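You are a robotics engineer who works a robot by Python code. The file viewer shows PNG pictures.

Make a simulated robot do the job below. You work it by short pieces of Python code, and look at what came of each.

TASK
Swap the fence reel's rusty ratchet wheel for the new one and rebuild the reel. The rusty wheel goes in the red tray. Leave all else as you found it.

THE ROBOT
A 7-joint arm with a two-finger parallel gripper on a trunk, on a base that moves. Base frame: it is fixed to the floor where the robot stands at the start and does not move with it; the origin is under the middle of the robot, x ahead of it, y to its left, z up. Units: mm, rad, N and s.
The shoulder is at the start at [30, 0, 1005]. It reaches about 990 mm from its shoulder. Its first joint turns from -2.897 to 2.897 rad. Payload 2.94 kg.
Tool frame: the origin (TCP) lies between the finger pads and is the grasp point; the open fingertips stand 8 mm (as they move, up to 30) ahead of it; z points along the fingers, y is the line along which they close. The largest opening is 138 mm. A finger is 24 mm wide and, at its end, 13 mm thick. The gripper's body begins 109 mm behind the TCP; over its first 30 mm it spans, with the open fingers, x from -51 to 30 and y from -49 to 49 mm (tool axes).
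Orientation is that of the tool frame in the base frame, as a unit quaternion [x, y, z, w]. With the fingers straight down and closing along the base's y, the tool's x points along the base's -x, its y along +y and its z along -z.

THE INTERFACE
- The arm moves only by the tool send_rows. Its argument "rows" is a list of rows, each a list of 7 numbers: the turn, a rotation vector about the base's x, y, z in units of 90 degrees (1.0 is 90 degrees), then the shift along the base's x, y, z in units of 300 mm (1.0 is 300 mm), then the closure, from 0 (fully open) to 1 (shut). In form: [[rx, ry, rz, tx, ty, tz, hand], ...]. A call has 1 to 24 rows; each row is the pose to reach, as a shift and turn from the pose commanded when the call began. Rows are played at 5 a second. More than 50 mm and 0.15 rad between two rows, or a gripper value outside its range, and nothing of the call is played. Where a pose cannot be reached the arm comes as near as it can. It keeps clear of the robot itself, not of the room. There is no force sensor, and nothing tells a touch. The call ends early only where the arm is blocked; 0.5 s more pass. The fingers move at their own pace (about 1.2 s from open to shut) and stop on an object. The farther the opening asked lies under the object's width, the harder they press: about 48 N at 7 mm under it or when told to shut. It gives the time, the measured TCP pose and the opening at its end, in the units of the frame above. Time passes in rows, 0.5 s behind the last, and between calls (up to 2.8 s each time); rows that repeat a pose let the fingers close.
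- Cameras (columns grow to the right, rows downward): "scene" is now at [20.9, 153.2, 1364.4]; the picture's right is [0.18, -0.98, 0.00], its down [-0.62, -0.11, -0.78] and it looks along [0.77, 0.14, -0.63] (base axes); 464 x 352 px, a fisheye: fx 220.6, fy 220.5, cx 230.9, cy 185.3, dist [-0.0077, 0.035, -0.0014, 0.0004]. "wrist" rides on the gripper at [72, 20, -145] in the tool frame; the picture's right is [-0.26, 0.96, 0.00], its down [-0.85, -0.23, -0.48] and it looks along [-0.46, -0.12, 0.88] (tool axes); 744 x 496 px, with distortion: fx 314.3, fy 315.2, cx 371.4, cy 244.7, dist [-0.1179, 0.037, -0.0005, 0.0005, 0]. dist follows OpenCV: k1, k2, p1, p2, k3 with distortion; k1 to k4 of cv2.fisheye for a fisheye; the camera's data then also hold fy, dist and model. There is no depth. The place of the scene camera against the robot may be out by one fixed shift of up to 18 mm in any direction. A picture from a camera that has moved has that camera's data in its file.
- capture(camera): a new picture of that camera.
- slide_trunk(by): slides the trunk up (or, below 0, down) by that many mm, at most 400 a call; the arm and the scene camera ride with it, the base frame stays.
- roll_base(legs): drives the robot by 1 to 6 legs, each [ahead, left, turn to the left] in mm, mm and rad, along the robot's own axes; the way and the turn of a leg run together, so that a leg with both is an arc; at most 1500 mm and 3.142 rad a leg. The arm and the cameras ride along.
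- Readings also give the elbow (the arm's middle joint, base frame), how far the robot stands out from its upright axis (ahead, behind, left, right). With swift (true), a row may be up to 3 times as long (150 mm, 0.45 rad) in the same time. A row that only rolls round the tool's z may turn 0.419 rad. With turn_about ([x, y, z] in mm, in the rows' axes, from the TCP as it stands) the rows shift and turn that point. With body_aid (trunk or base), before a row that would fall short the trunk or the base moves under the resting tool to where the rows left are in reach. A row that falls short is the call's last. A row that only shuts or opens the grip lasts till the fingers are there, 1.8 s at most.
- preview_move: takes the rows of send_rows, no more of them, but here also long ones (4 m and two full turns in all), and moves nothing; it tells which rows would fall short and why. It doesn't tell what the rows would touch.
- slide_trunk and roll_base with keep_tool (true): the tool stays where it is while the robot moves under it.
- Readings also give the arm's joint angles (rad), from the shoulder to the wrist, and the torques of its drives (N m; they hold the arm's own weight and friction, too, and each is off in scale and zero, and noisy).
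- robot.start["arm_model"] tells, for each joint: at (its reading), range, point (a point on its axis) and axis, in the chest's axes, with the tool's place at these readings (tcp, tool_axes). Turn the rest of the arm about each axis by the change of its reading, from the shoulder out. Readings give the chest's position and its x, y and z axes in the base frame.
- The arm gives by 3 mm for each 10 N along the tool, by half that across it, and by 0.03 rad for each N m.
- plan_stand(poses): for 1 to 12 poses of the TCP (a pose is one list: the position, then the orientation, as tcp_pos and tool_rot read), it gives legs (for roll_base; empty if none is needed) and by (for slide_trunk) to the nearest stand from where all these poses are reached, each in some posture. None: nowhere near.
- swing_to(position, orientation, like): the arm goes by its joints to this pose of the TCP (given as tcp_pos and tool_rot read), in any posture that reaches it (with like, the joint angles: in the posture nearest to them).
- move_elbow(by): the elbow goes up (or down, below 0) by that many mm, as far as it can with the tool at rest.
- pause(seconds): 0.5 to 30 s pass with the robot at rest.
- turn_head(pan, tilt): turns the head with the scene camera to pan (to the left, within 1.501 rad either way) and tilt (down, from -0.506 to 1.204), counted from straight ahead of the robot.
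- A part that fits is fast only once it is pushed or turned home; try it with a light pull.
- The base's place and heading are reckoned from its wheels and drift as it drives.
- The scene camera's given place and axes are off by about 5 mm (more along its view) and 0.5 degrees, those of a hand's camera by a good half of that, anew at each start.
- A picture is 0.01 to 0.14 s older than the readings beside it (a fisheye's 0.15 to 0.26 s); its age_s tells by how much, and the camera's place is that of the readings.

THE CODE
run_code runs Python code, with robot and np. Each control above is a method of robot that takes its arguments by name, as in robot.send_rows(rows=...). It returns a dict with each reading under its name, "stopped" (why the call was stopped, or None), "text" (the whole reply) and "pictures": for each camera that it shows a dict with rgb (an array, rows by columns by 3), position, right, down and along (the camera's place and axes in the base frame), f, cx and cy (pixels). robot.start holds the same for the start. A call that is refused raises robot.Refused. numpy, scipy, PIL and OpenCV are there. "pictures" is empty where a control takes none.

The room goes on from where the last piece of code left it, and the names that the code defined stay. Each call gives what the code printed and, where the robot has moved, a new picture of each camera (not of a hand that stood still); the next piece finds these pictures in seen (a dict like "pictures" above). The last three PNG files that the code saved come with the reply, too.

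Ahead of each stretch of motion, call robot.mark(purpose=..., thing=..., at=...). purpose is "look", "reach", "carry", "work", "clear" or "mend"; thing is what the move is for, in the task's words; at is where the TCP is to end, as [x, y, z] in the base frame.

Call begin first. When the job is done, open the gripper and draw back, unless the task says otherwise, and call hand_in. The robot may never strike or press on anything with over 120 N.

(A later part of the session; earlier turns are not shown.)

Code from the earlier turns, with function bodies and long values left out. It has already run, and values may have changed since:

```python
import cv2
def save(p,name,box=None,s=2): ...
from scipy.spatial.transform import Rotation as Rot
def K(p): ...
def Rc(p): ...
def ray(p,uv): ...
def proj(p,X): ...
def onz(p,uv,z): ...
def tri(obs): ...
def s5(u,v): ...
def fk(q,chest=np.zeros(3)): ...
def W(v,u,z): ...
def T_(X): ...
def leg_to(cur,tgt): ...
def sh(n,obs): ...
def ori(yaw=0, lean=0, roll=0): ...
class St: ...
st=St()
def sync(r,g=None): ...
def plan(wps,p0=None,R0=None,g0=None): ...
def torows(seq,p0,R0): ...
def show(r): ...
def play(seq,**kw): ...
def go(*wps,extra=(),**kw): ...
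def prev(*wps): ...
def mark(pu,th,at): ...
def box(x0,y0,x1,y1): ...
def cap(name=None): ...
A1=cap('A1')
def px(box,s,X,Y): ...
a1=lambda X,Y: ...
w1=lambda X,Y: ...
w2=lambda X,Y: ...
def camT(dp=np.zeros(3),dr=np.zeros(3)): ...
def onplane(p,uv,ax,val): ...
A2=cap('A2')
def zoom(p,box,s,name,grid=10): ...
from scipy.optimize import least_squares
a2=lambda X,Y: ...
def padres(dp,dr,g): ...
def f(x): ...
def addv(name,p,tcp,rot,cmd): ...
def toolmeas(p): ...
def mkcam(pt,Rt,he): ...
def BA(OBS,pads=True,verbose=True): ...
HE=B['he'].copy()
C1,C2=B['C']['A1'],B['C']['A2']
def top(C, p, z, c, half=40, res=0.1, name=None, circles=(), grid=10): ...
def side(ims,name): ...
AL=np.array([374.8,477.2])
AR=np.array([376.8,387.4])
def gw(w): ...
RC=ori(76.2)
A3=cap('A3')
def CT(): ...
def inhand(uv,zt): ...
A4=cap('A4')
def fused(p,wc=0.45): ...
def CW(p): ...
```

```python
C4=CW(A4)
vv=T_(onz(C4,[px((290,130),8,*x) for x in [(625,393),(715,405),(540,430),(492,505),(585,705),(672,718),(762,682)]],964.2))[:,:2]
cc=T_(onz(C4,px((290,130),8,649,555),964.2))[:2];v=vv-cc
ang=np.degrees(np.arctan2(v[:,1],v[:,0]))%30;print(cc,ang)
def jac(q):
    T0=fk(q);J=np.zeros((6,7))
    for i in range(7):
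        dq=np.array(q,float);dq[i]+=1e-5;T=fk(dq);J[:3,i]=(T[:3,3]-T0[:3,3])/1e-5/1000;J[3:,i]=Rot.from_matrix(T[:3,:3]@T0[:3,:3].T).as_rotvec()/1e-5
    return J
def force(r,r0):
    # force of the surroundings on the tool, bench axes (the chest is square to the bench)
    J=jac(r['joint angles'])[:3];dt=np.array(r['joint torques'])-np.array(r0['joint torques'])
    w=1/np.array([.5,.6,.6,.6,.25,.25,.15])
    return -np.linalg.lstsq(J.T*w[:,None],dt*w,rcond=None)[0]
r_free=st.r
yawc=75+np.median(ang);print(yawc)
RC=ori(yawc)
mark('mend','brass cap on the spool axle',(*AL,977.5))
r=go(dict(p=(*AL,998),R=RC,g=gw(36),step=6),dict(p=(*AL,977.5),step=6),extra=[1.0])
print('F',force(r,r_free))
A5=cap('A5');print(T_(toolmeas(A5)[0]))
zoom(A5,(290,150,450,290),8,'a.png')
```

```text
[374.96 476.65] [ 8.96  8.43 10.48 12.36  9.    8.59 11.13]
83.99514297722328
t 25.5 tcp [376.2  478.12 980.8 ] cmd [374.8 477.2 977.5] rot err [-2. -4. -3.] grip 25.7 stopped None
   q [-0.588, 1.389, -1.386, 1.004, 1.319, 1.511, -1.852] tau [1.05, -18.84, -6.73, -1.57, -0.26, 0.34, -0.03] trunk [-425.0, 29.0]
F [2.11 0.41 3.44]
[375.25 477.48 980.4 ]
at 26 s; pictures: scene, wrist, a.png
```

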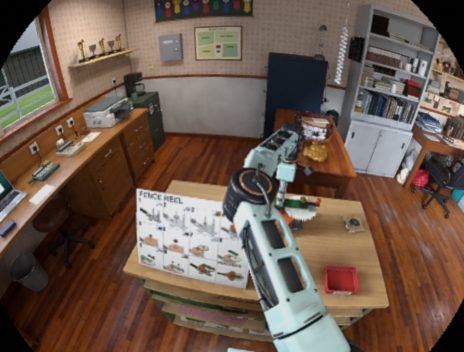

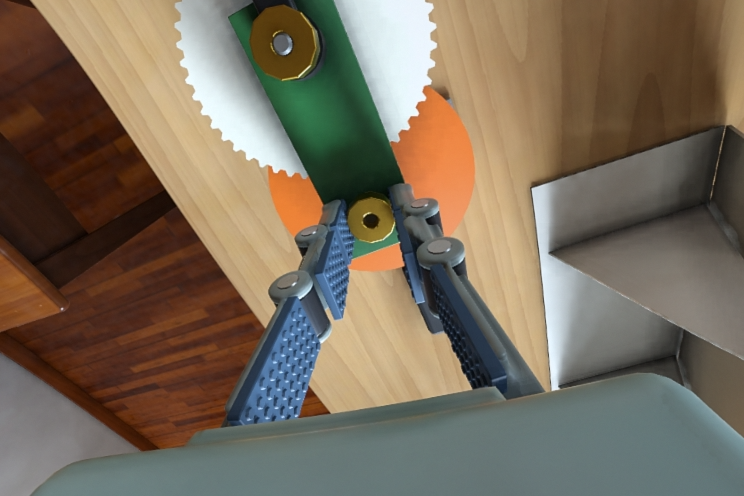

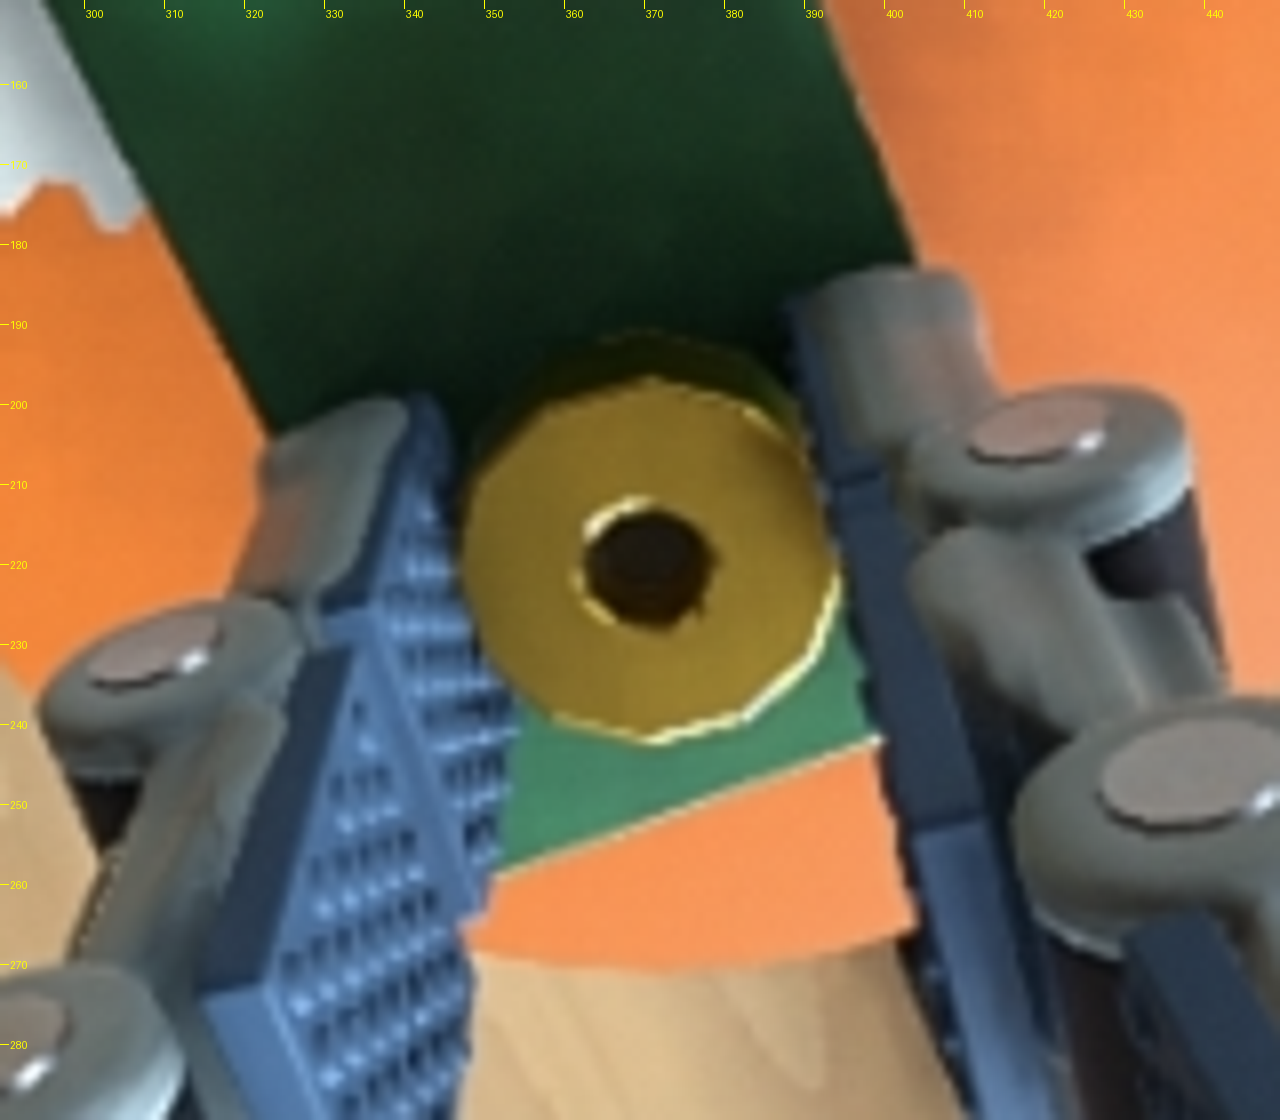

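```python
mark('work','brass cap on the spool axle',(*AL,987))
r=go(dict(p=(*AL,987),step=3))
print('F',force(r,r_free))
A6=cap('A6');print(T_(toolmeas(A6)[0]))
side([zoom(p,(320,170,420,280),8,None) for p in (A5,A6)],'a.png')
```

```text
t 26.8 tcp [376.57 478.3  980.9 ] cmd [374.8 477.2 987. ] rot err [ 0.  3. -5.] grip 25.1 stopped None
   q [-0.586, 1.384, -1.382, 1.002, 1.312, 1.515, -1.85] tau [0.67, -31.88, -13.31, -4.98, 0.08, -0.35, 0.02] trunk [-425.0, 29.0]
F [ -0.91  -0.4  -18.11]
[376.01 477.96 980.33]
at 27 s; pictures: scene, wrist, a.png
```

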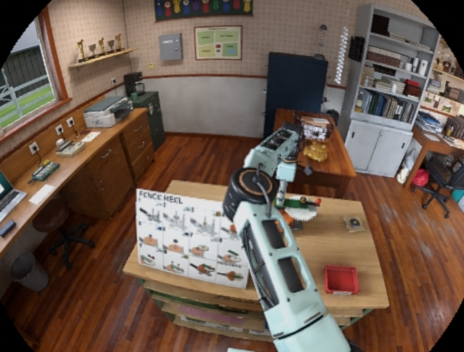

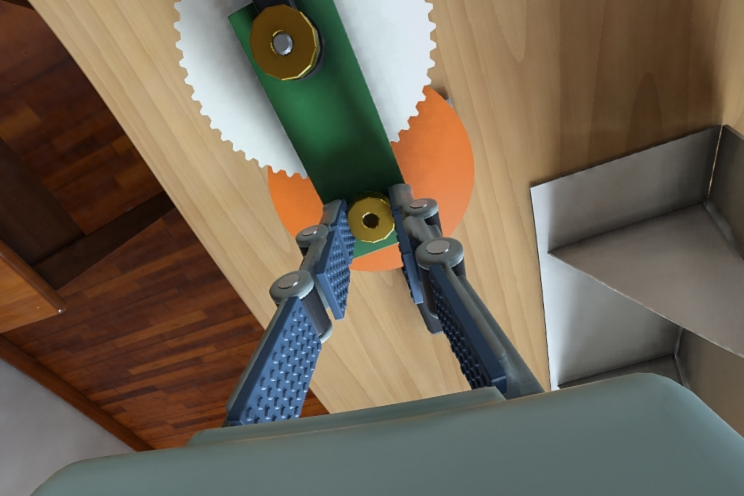

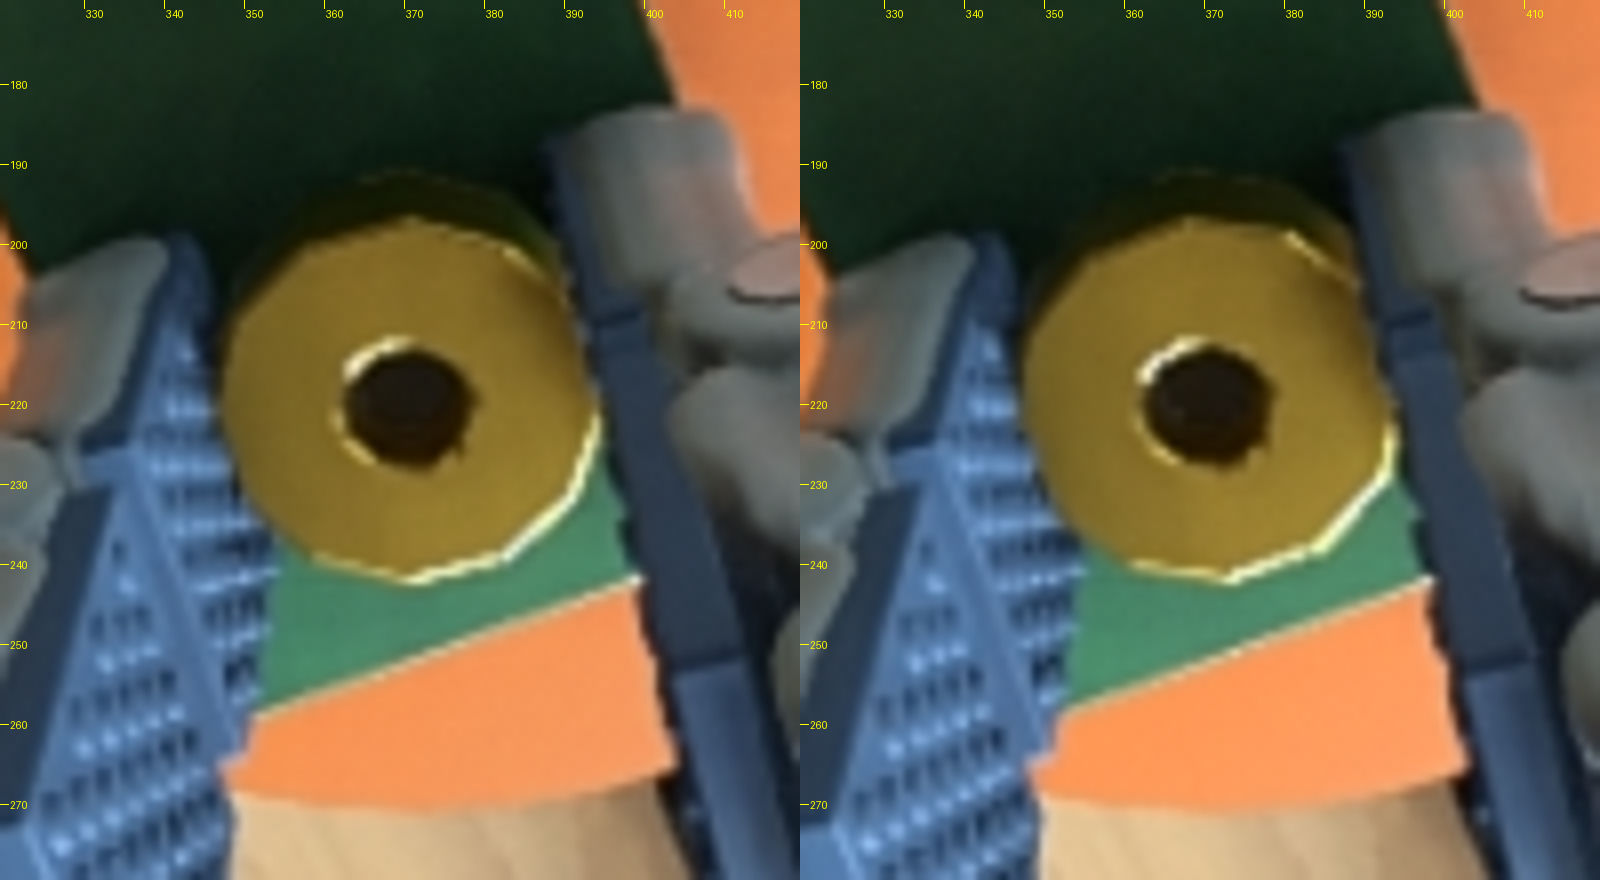

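```python
mark('work','brass cap on the spool axle',(*AL,985))
r=go(dict(p=(*AL,985),R=ori(144),step=3))
print('F',force(r,r_free))
A7=cap('A7');print(T_(toolmeas(A7)[0]))
side([zoom(p,(320,170,420,280),8,None) for p in (A6,A7)],'a.png')
```

```text
t 29.0 tcp [376.39 477.24 980.9 ] cmd [374.8 477.2 985. ] rot err [-1.  3.  1.] grip 24.8 stopped None
   q [-0.578, 1.37, -1.342, 0.993, 1.276, 1.494, -2.89] tau [0.13, -28.35, -11.62, -4.64, 0.2, -0.16, 0.12] trunk [-425.0, 29.0]
F [ -0.43  -0.99 -12.28]
[376.02 477.04 980.51]
at 29 s; pictures: scene, wrist, a.png
```

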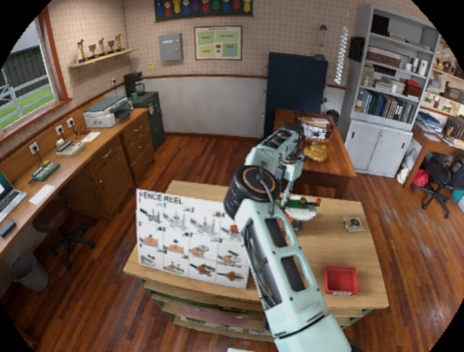

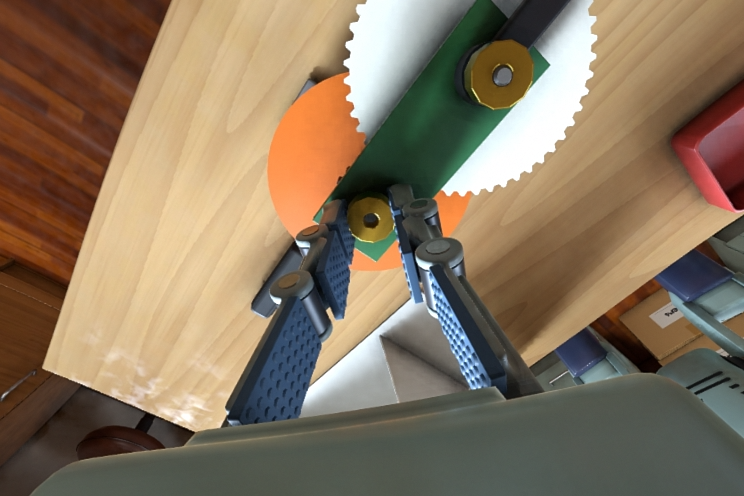

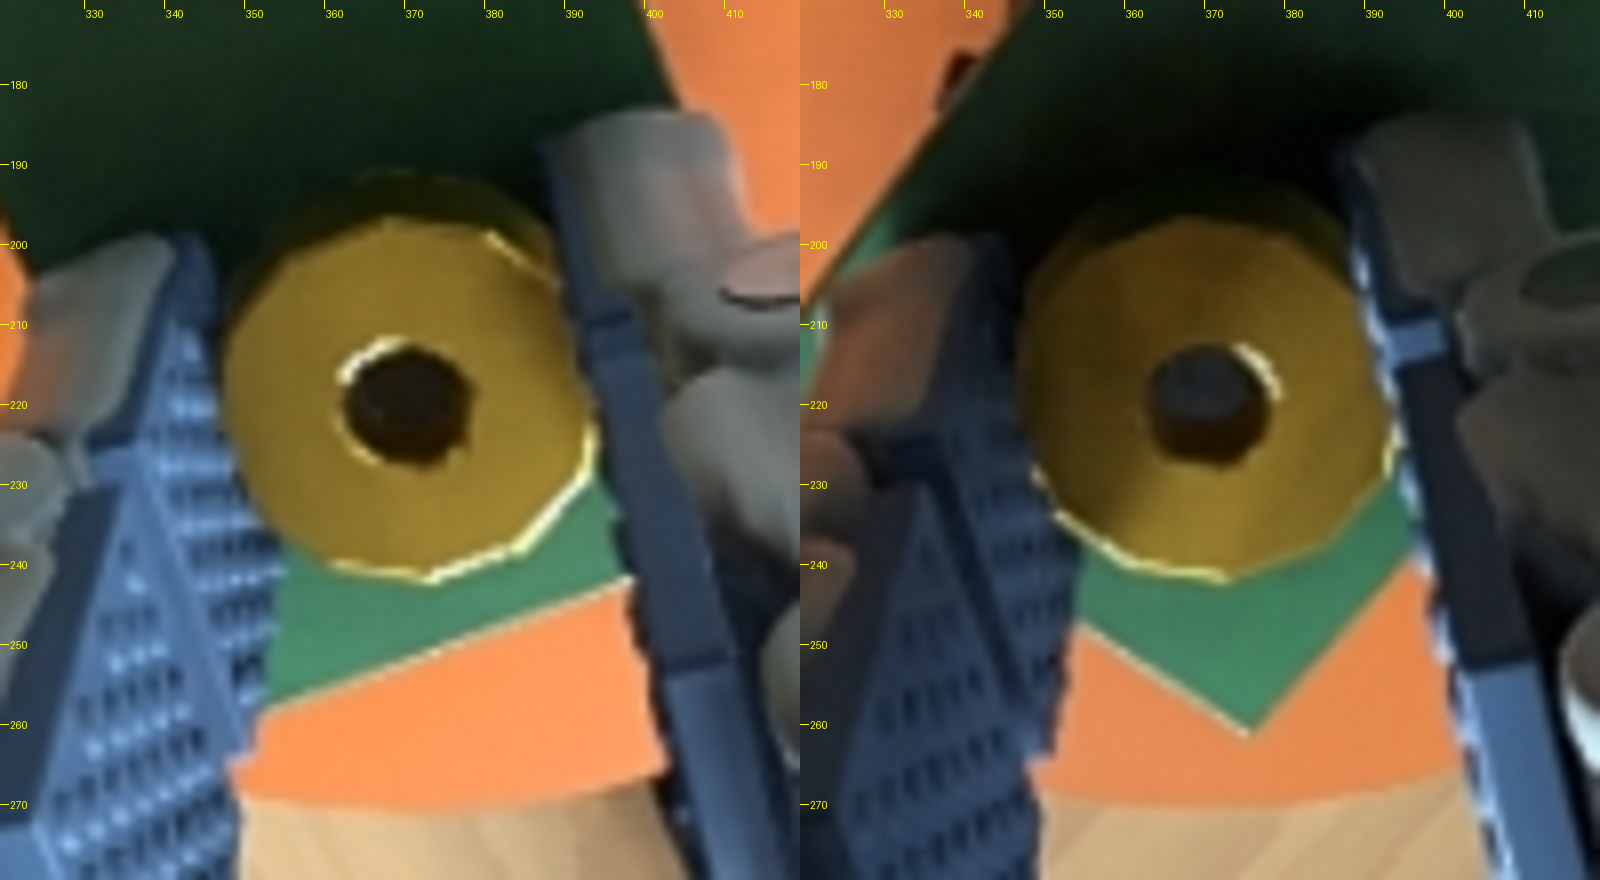

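```python
mark('work','brass cap on the spool axle',(*AL,993))
r=go(dict(p=(*AL,993),step=3))
print('F',force(r,r_free))
A8=cap('A8');print(T_(toolmeas(A8)[0]))
side([zoom(p,(320,170,420,280),8,None) for p in (A7,A8)],'a.png')
```

```text
t 30.4 tcp [377.73 478.14 991.9 ] cmd [374.8 477.2 993. ] rot err [-2.  5. -2.] grip 24.8 stopped None
   q [-0.578, 1.351, -1.344, 0.99, 1.26, 1.506, -2.885] tau [0.67, -30.44, -13.2, -5.32, -0.16, 0.1, -0.05] trunk [-425.0, 29.0]
F [  0.72  -0.19 -16.76]
[376.72 478.36 992.44]
at 30 s; pictures: scene, wrist, a.png
```

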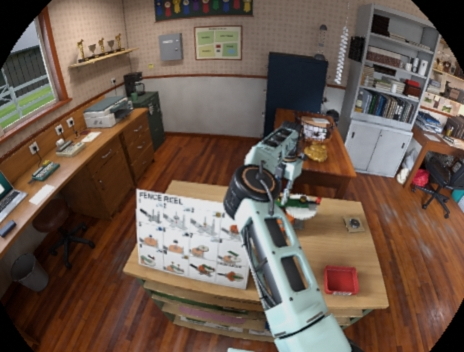

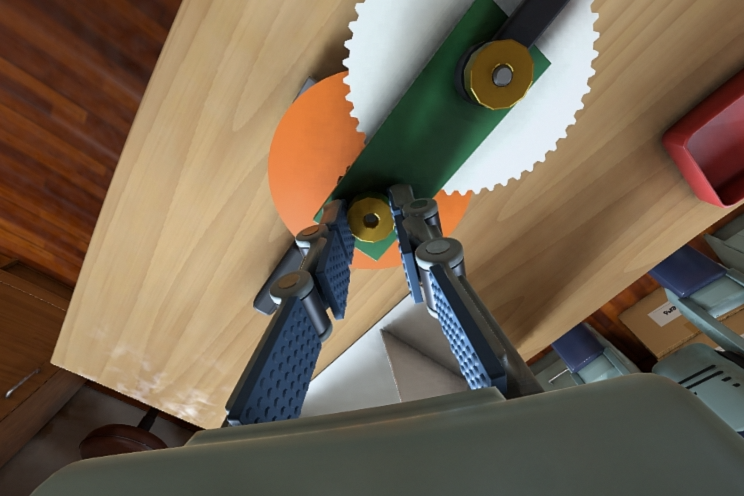

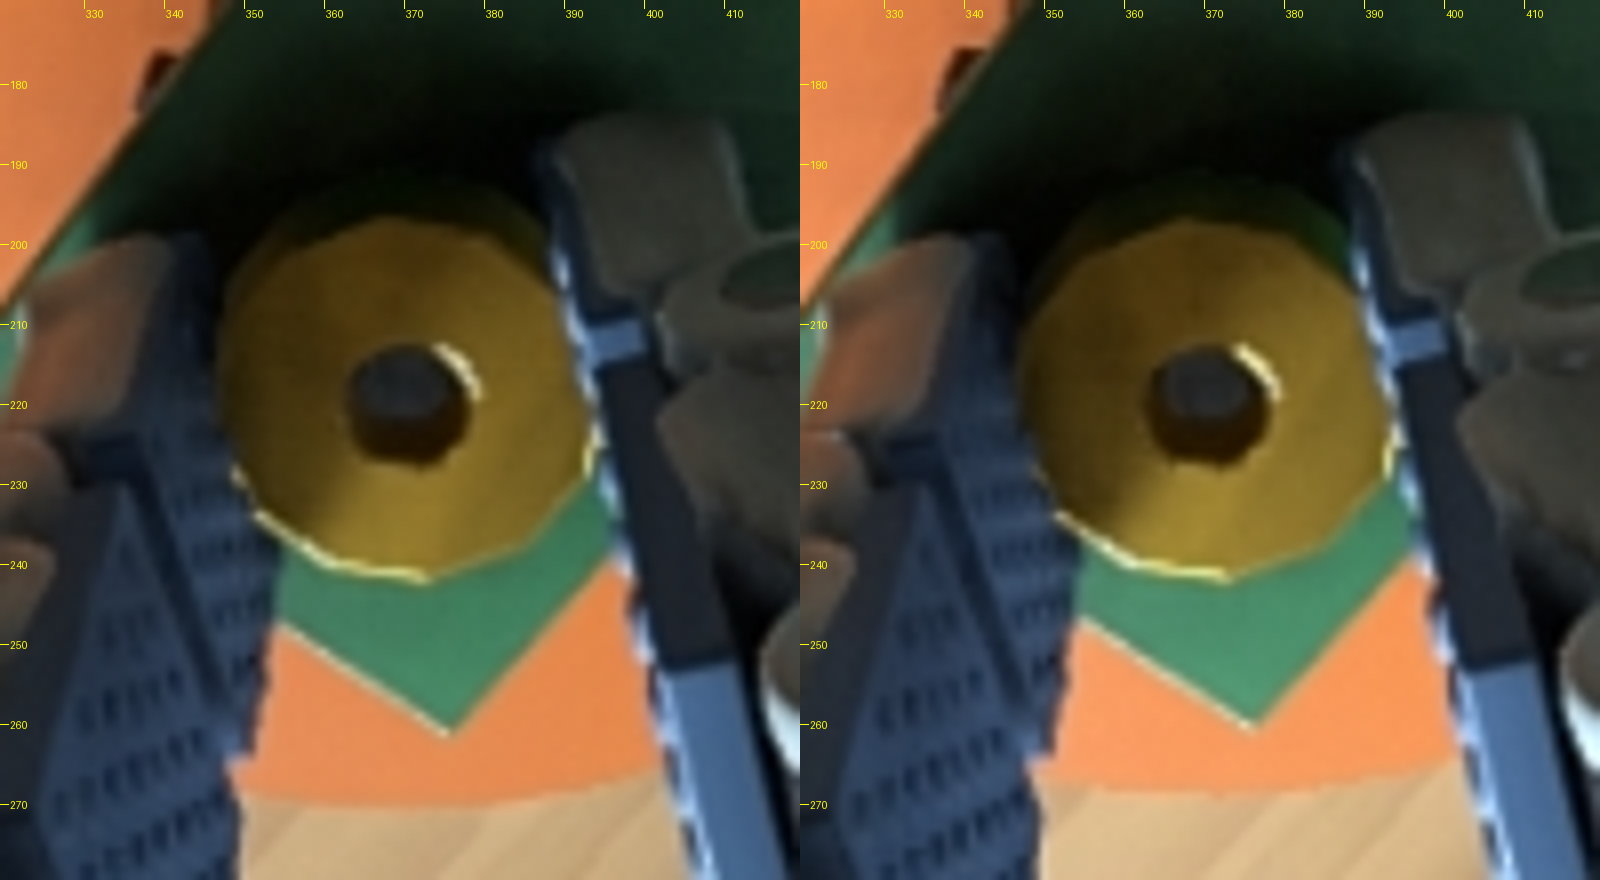

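```python
mark('mend','fence reel',(*AL,981))
r=go(dict(p=(*AL,981),step=2))
print('F',force(r,r_free))
A9=cap('A9');print(T_(toolmeas(A9)[0]))
def gam(p,box,s,g=0.5):
    q=dict(rgb=(255*(p['rgb']/255.)**g).astype('u1'));return zoom(q,box,s,None,5)
side([gam(p,(355,205,385,235),14) for p in (A3,A5,A7,A9)],'a.png')
side([gam(A2,(350,177,380,207),14),gam(A4,(355,184,385,214),14),gam(A1,(428,217,458,247),14)],'b.png')
```

```text
t 32.2 tcp [376.66 477.4  980.9 ] cmd [374.8 477.2 981. ] rot err [ 7.  1. -3.] grip 24.8 stopped None
   q [-0.574, 1.361, -1.326, 0.997, 1.267, 1.489, -2.89] tau [-1.1, -31.8, -12.38, -5.53, 0.25, -0.14, -0.04] trunk [-425.0, 29.0]
F [ -0.3   -2.22 -17.63]
[376.54 477.56 980.43]
at 32 s; pictures: scene, wrist, a.png, b.png
```

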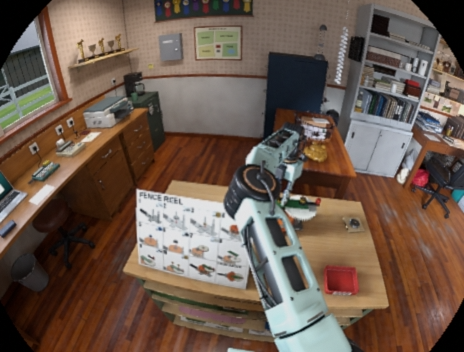

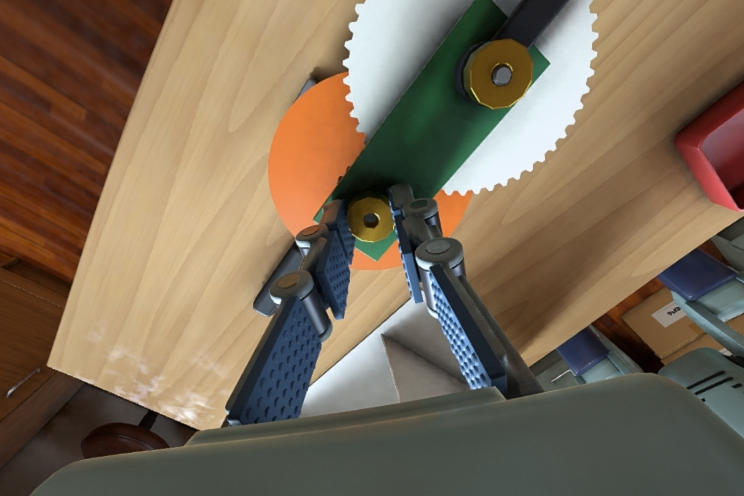

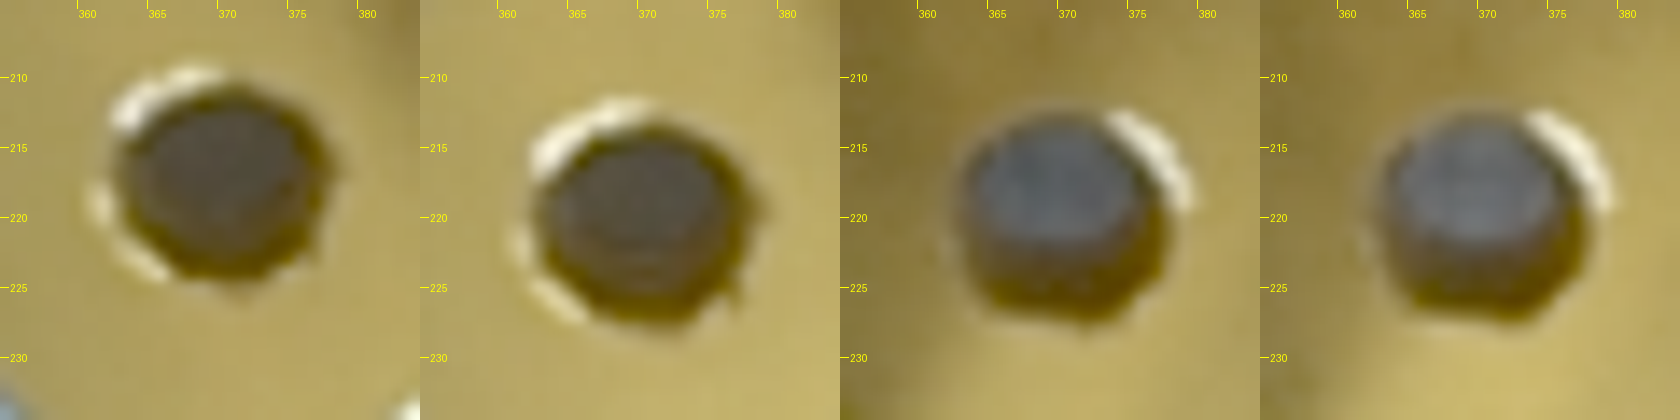

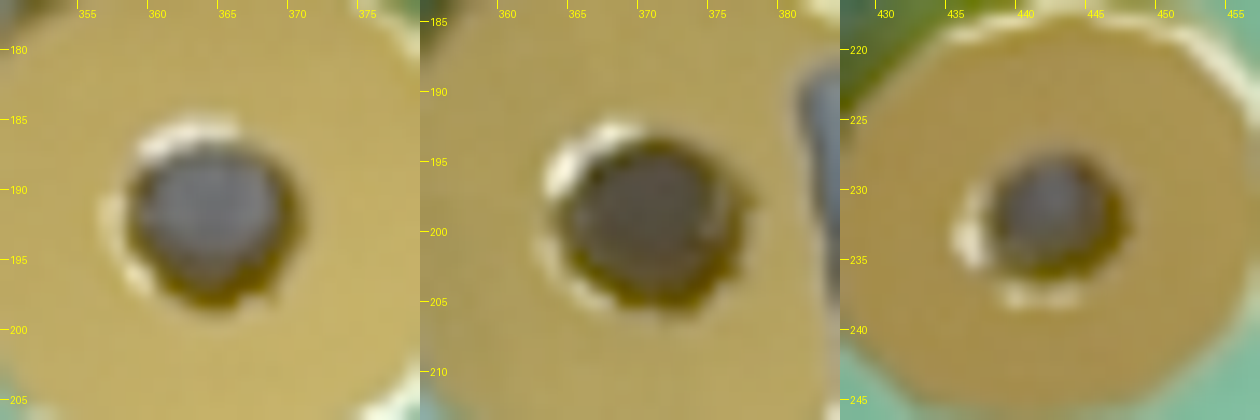

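```python
def rollseq(y0,y1,p,g,step=22.5):
    n=int(np.ceil(abs(y1-y0)/step))+1
    t=np.r_[0.5,np.ones(n-2),0.5] if n>2 else np.ones(n)
    t=np.cumsum(t)/t.sum()
    return [(p,ori(y0+(y1-y0)*k),g) for k in t]
mark('work','brass cap on the spool axle',(*AL,981.5))
p0=W(*AL,980);p1=W(*AL,981.5)
seq=[(p0,st.R,1.0),(p0,st.R,gw(38)),(p1,st.R,gw(38))]+rollseq(144,-156,p1,gw(38))
r=play(seq)
print('F',force(r,r_free))
A10=cap('A10');print(T_(toolmeas(A10)[0]))
side([zoom(A10,(320,170,420,280),8,None),gam(A10,(355,205,385,235),14)],'a.png')
```

```text
t 36.4 tcp [375.56 477.78 982.4 ] cmd [374.8 477.2 981.5] rot err [-0.  2. -2.] grip 38.9 stopped None
   q [-0.593, 1.47, -1.541, 0.995, 1.468, 1.602, 2.323] tau [0.46, -20.6, -7.46, -1.67, -0.16, -0.21, 0.02] trunk [-425.0, 29.0]
F [0.37 0.1  1.11]
[374.95 478.04 982.02]
at 36 s; pictures: scene, wrist, a.png
```

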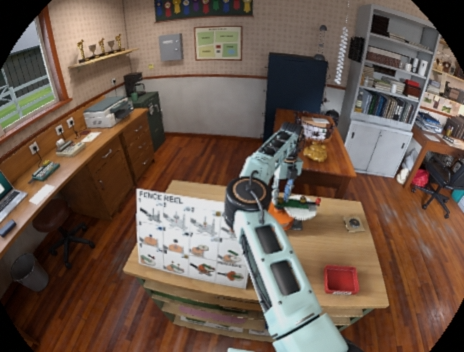

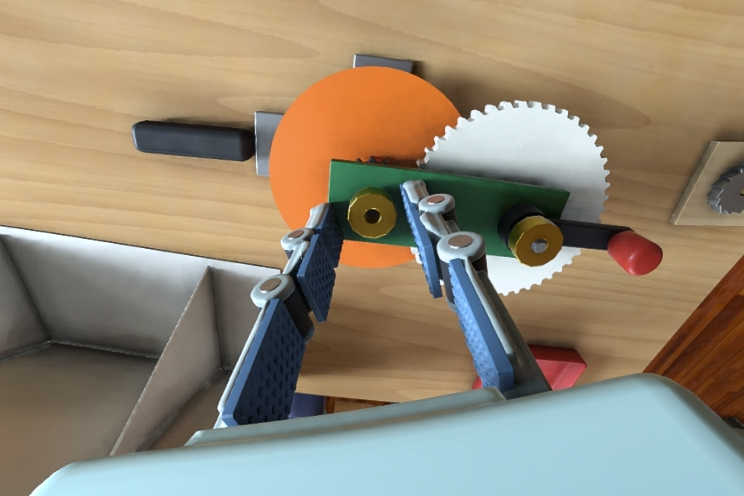

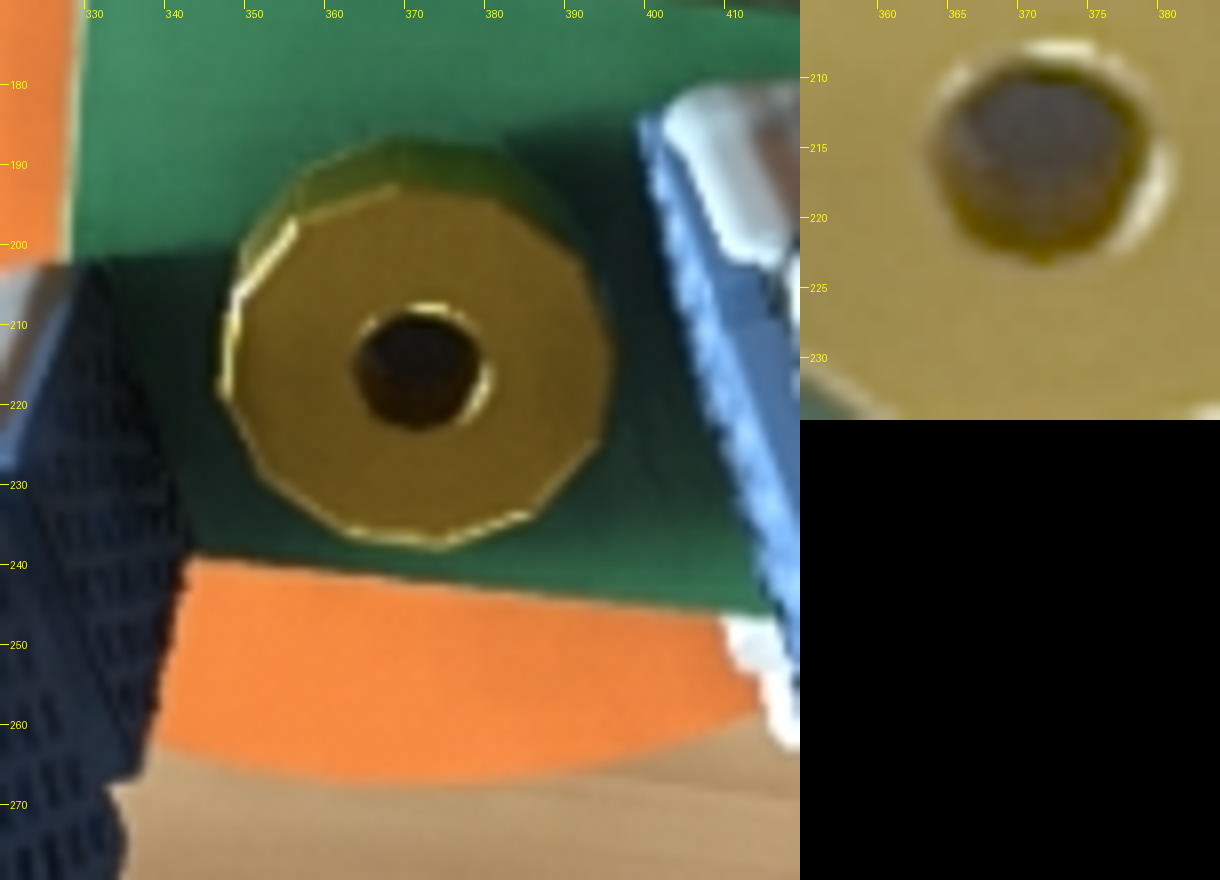

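```python
print(inhand((371.5,215.3),17.5))
C10=CW(A10)
print(T_(onz(C10,(371.5,215.3),964.2)))
side([top(C,p,950.7,(376,425),(45,95),0.22,circles=[(*AL,13.6),(*AR,13.6)]) for C,p in ((C1,A1),(C10,A10))],'a.png')
zoom(A10,(490,170,690,300),7,'b.png')
zoom(A10,(180,30,440,290),5,'c.png')
```

```text
[ 2.15  1.01 17.5 ]
[377.2  477.59 964.2 ]
at 36 s; pictures: a.png, b.png, c.png
```

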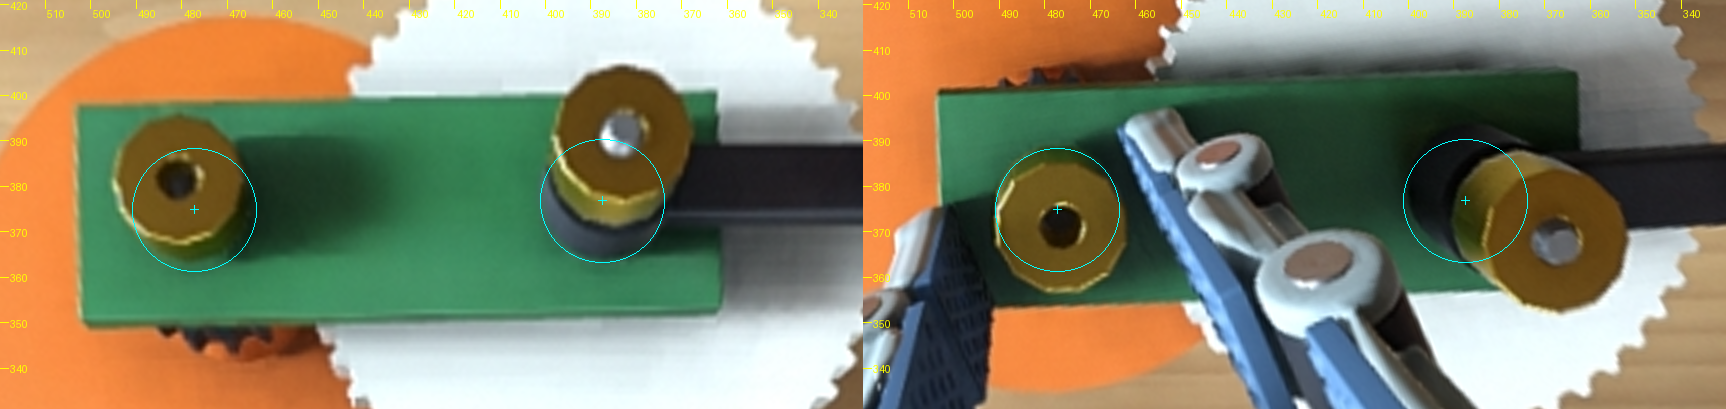

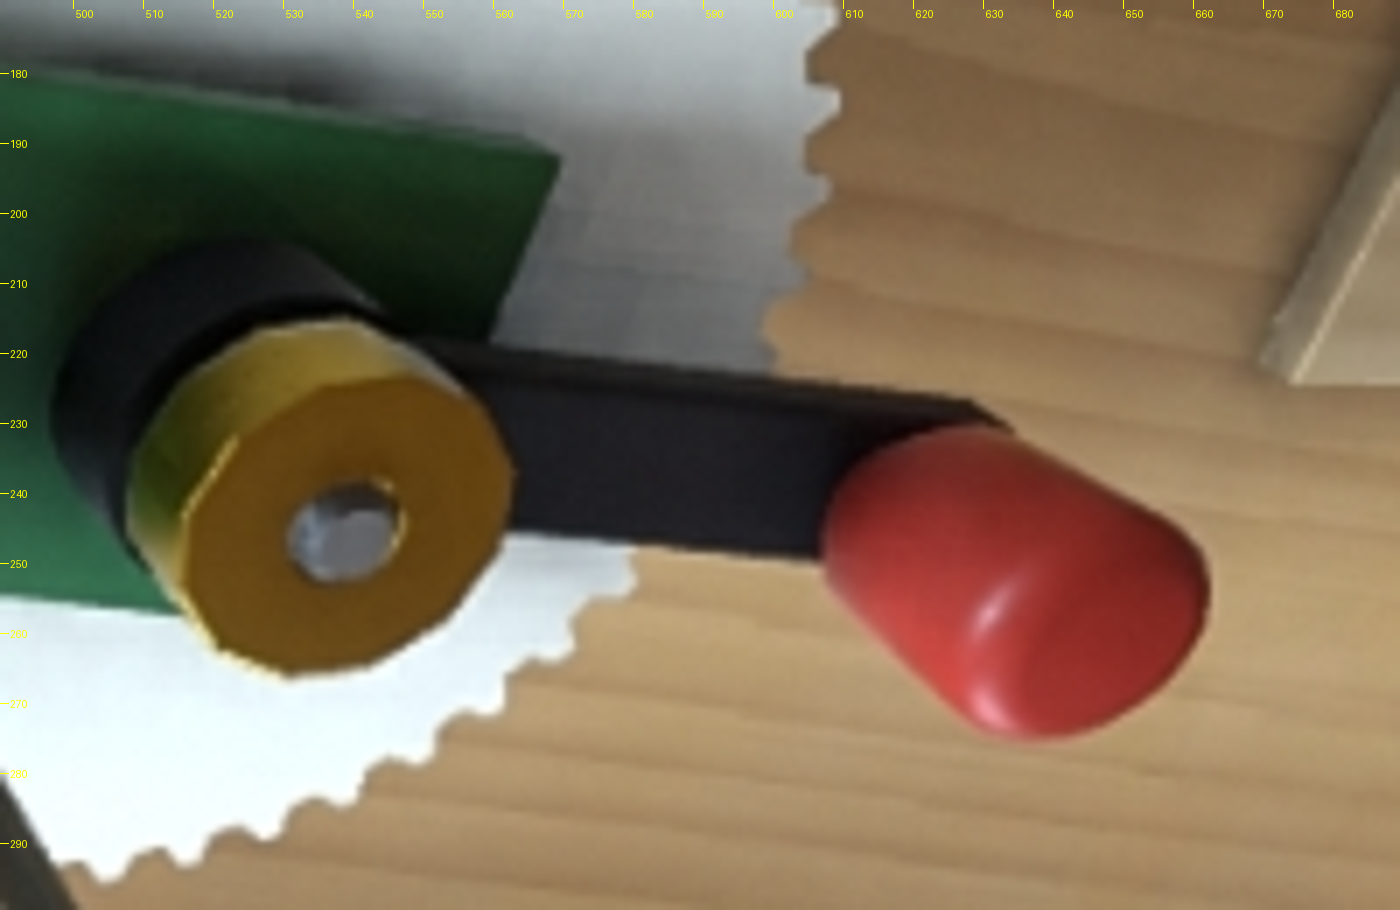

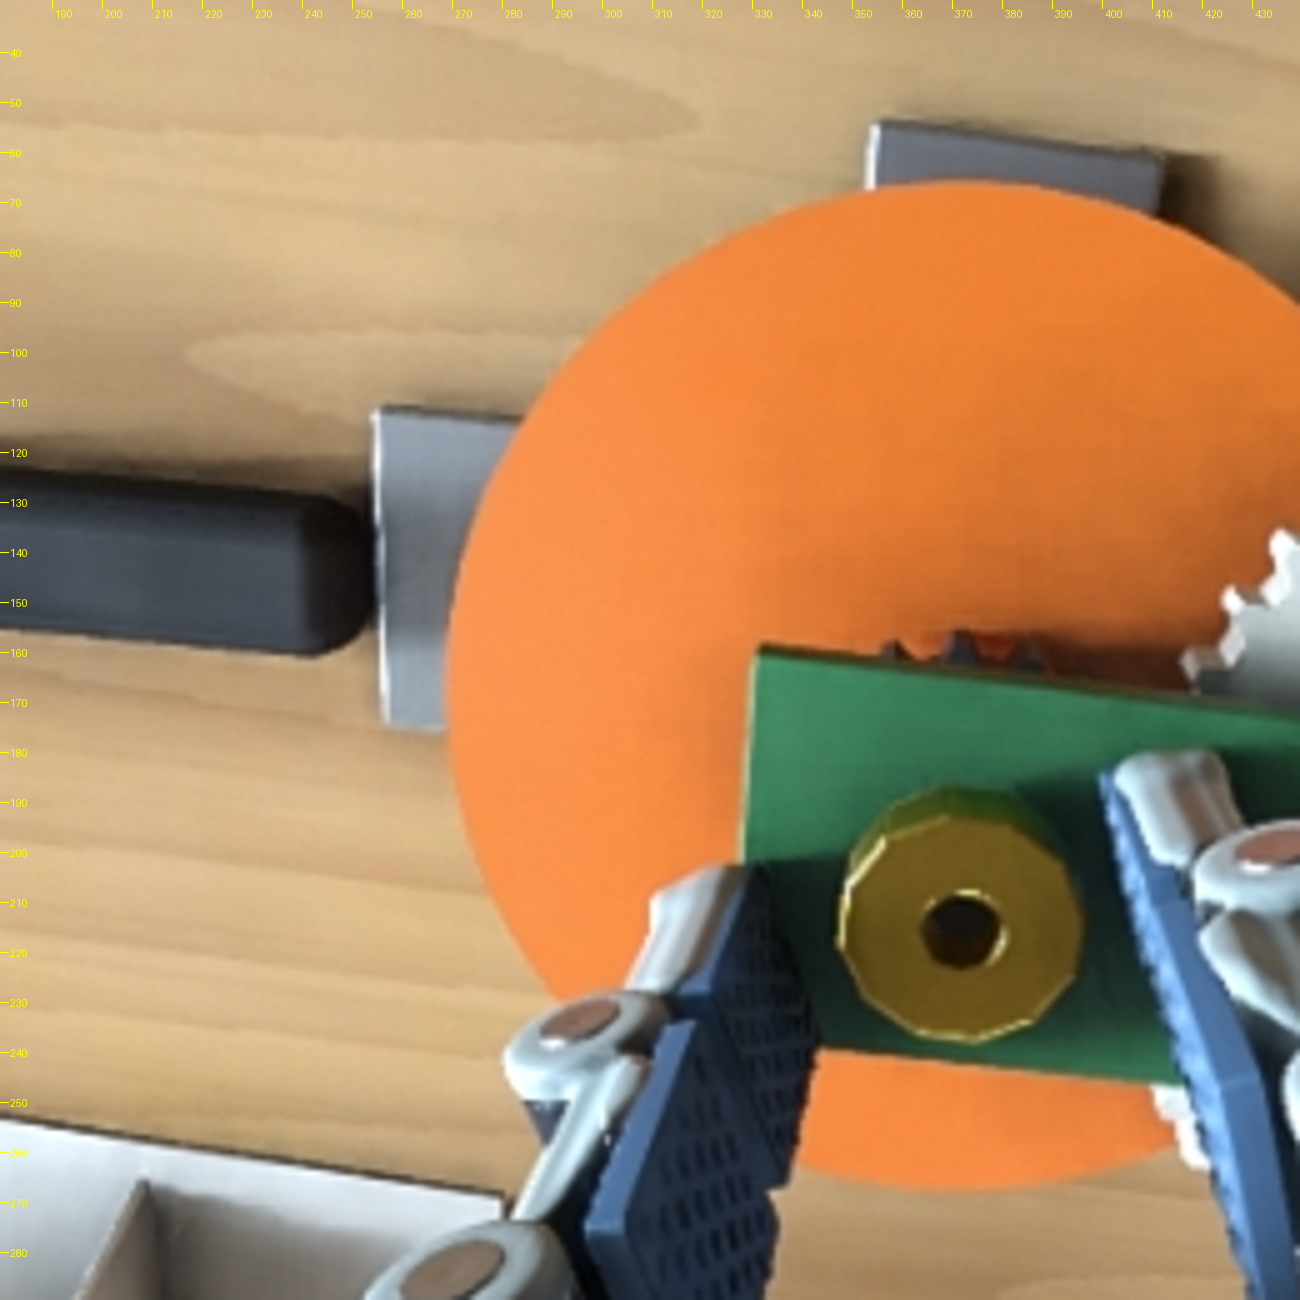

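```python
AL=np.array([376.5,477.1])
mark('work','brass cap on the spool axle',(*AL,981.5))
p1=W(*AL,981.5)
seq=[(p1,st.R,gw(38)),(p1,st.R,1.0),(p1,st.R,1.0)]+rollseq(-156,144,p1,1.0)
r=play(seq)
print('F',force(r,r_free))
A11=cap('A11');print(T_(toolmeas(A11)[0]))
side([zoom(A9,(320,170,420,280),7,None),zoom(A11,(320,170,420,280),7,None)],'a.png')
side([gam(p,(355,205,385,235),14) for p in (A9,A11)],'b.png')
```

```text
t 40.7 tcp [376.23 477.51 981.9 ] cmd [376.5 477.1 981.5] rot err [3. 3. 3.] grip 27.0 stopped None
   q [-0.567, 1.36, -1.33, 0.976, 1.262, 1.497, -2.885] tau [1.14, -20.27, -6.39, -2.38, -0.22, -0.13, 0.0] trunk [-425.0, 29.0]
F [0.4  0.17 2.21]
[376.78 477.5  982.09]
at 41 s; pictures: scene, wrist, a.png, b.png
```

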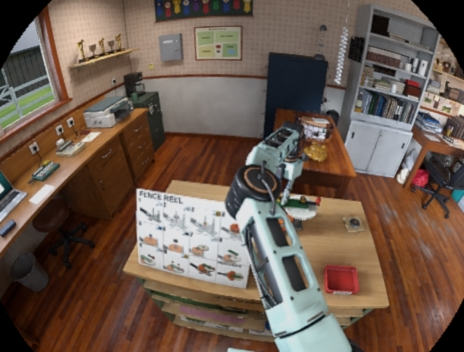

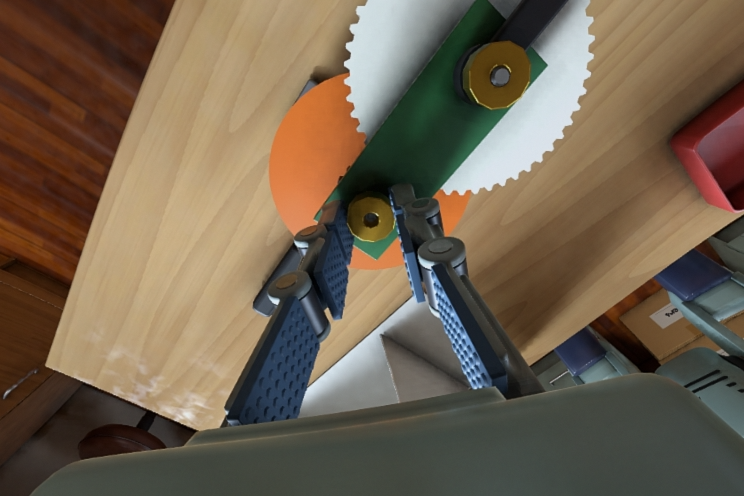

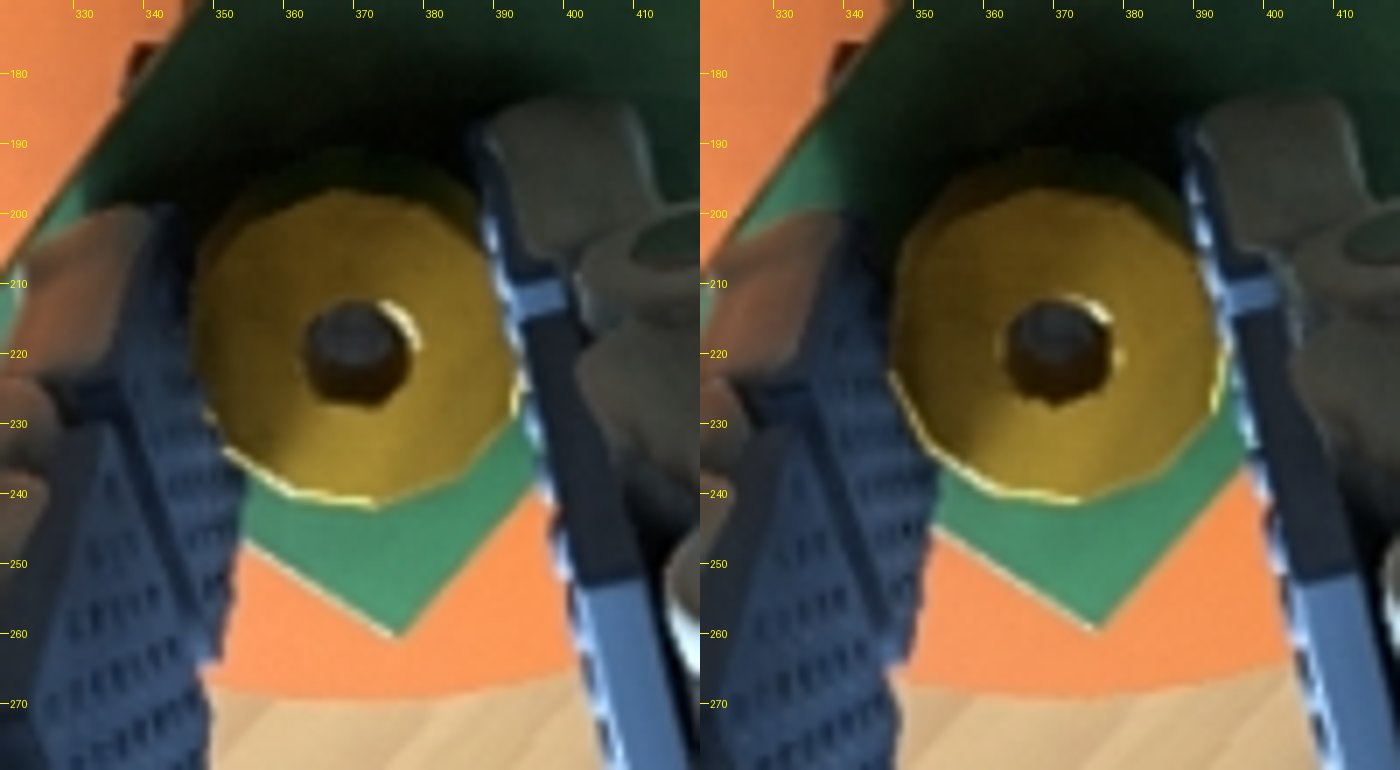

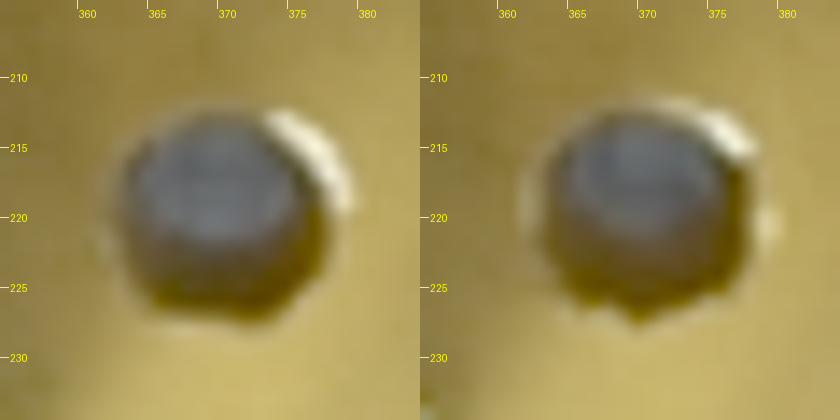

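```python
def avg(n=6):
    return np.mean([robot.capture(camera='wrist')['pictures']['wrist']['rgb'].astype(float) for _ in range(n)],0)
t0=st.r['time_s']
for nm,p in (('A7',A7),('A8',A8),('A9',A9),('A11',A11)):
    a=p['rgb'].astype(float)
    print(nm,'B',np.round(a[209:231,368:373,2].mean(1)).astype(int))
    print(nm,'R',np.round(a[209:231,368:373,0].mean(1)).astype(int))
def shift(pa,pb,box,mask=None):
    x0,y0,x1,y1=box
    def prep(p):
        a=cv2.GaussianBlur(p['rgb'].astype('f4'),(0,0),0.7);return a
    a,b=prep(pa),prep(pb);yy,xx=np.mgrid[y0:y1,x0:x1].astype('f4')
    def f(d):
        bb=np.stack([__import__('scipy.ndimage').ndimage.map_coordinates(b[...,c],[yy+d[1],xx+d[0]],order=3,prefilter=False) for c in range(3)],-1)
        aa=np.stack([__import__('scipy.ndimage').ndimage.map_coordinates(a[...,c],[yy,xx],order=3,prefilter=False) for c in range(3)],-1)
        return (bb*d[2]-aa).ravel()
    s=least_squares(f,[0,0,1.],diff_step=None,x_scale=[1,1,.1],jac='3-point',method='trf',loss='soft_l1',f_scale=8)
    return s.x[:2]
for nm,bx in dict(cap=(355,192,386,244),bridgecorner=(362,248,388,266),capR=(462,36,536,114),spool=(355,262,398,276),foot=(292,70,330,100),tableCorner=(40,350,70,380)).items(): print(nm,shift(A9,A11,bx),shift(A7,A11,bx))
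```

```text
A7 B [14 16 18 28 20 26 34 34 33 36 38 40 37 18  8  3  1  0  4 37 46 45]
A7 R [ 78  80  80  81  53  38  34  31  29  31  33  36  38  30  29  30  31  33  57 111 137 142]
A8 B [16 19 21 29 24 27 35 37 35 38 39 40 35 16  7  3  1  0  5 42 53 50]
A8 R [ 82  86  88  89  66  46  39  37  34  36  37  39  41  34  34  35  38  40  65 124 150 155]
A9 B [17 18 20 32 27 35 43 42 41 47 48 51 45 22  9  4  2  0  6 49 55 50]
A9 R [ 87  88  88  88  62  48  44  40  39  43  44  47  47  35  31  30  32  34  66 134 157 159]
A11 B [18 20 27 42 26 35 43 43 40 35 36 34 24 11  5  2  0  1 18 48 52 47]
A11 R [ 91  93  97  98  58  45  42  39  37  34  37  41  41  38  37  36  38  46  87 139 155 155]
cap [-0.05 -0.54] [-0.04 -0.65]
bridgecorner [-0.12 -1.17] [ 0.28 -1.6 ]
capR [-1.53  0.7 ] [-2.28  0.35]
spool [-0.17 -0.48] [ 0.85 -1.39]
foot [0.54 1.11] [1.05 0.43]
tableCorner [-1.62  0.21] [ 2.85 -2.23]
at 41 s; pictures: none, as the robot has not moved
```

```python
mark('work','brass cap on the spool axle',(*AL,986))
r=go(dict(p=(*AL,986),step=2))
print('F',force(r,r_free))
A12=cap('A12');print(T_(toolmeas(A12)[0]))
side([zoom(A11,(320,170,420,280),7,None),zoom(A12,(320,170,420,280),7,None)],'a.png')
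```

```text
t 41.5 tcp [376.23 477.51 981.8 ] cmd [376.5 477.1 986. ] rot err [ 1.  2. -1.] grip 27.0 stopped None
   q [-0.569, 1.358, -1.33, 0.981, 1.26, 1.497, -2.883] tau [0.2, -26.39, -9.73, -3.42, -0.15, -0.23, 0.07] trunk [-425.0, 29.0]
F [ 0.13 -0.47 -8.31]
[376.9  477.43 981.95]
at 42 s; pictures: scene, wrist, a.png
```

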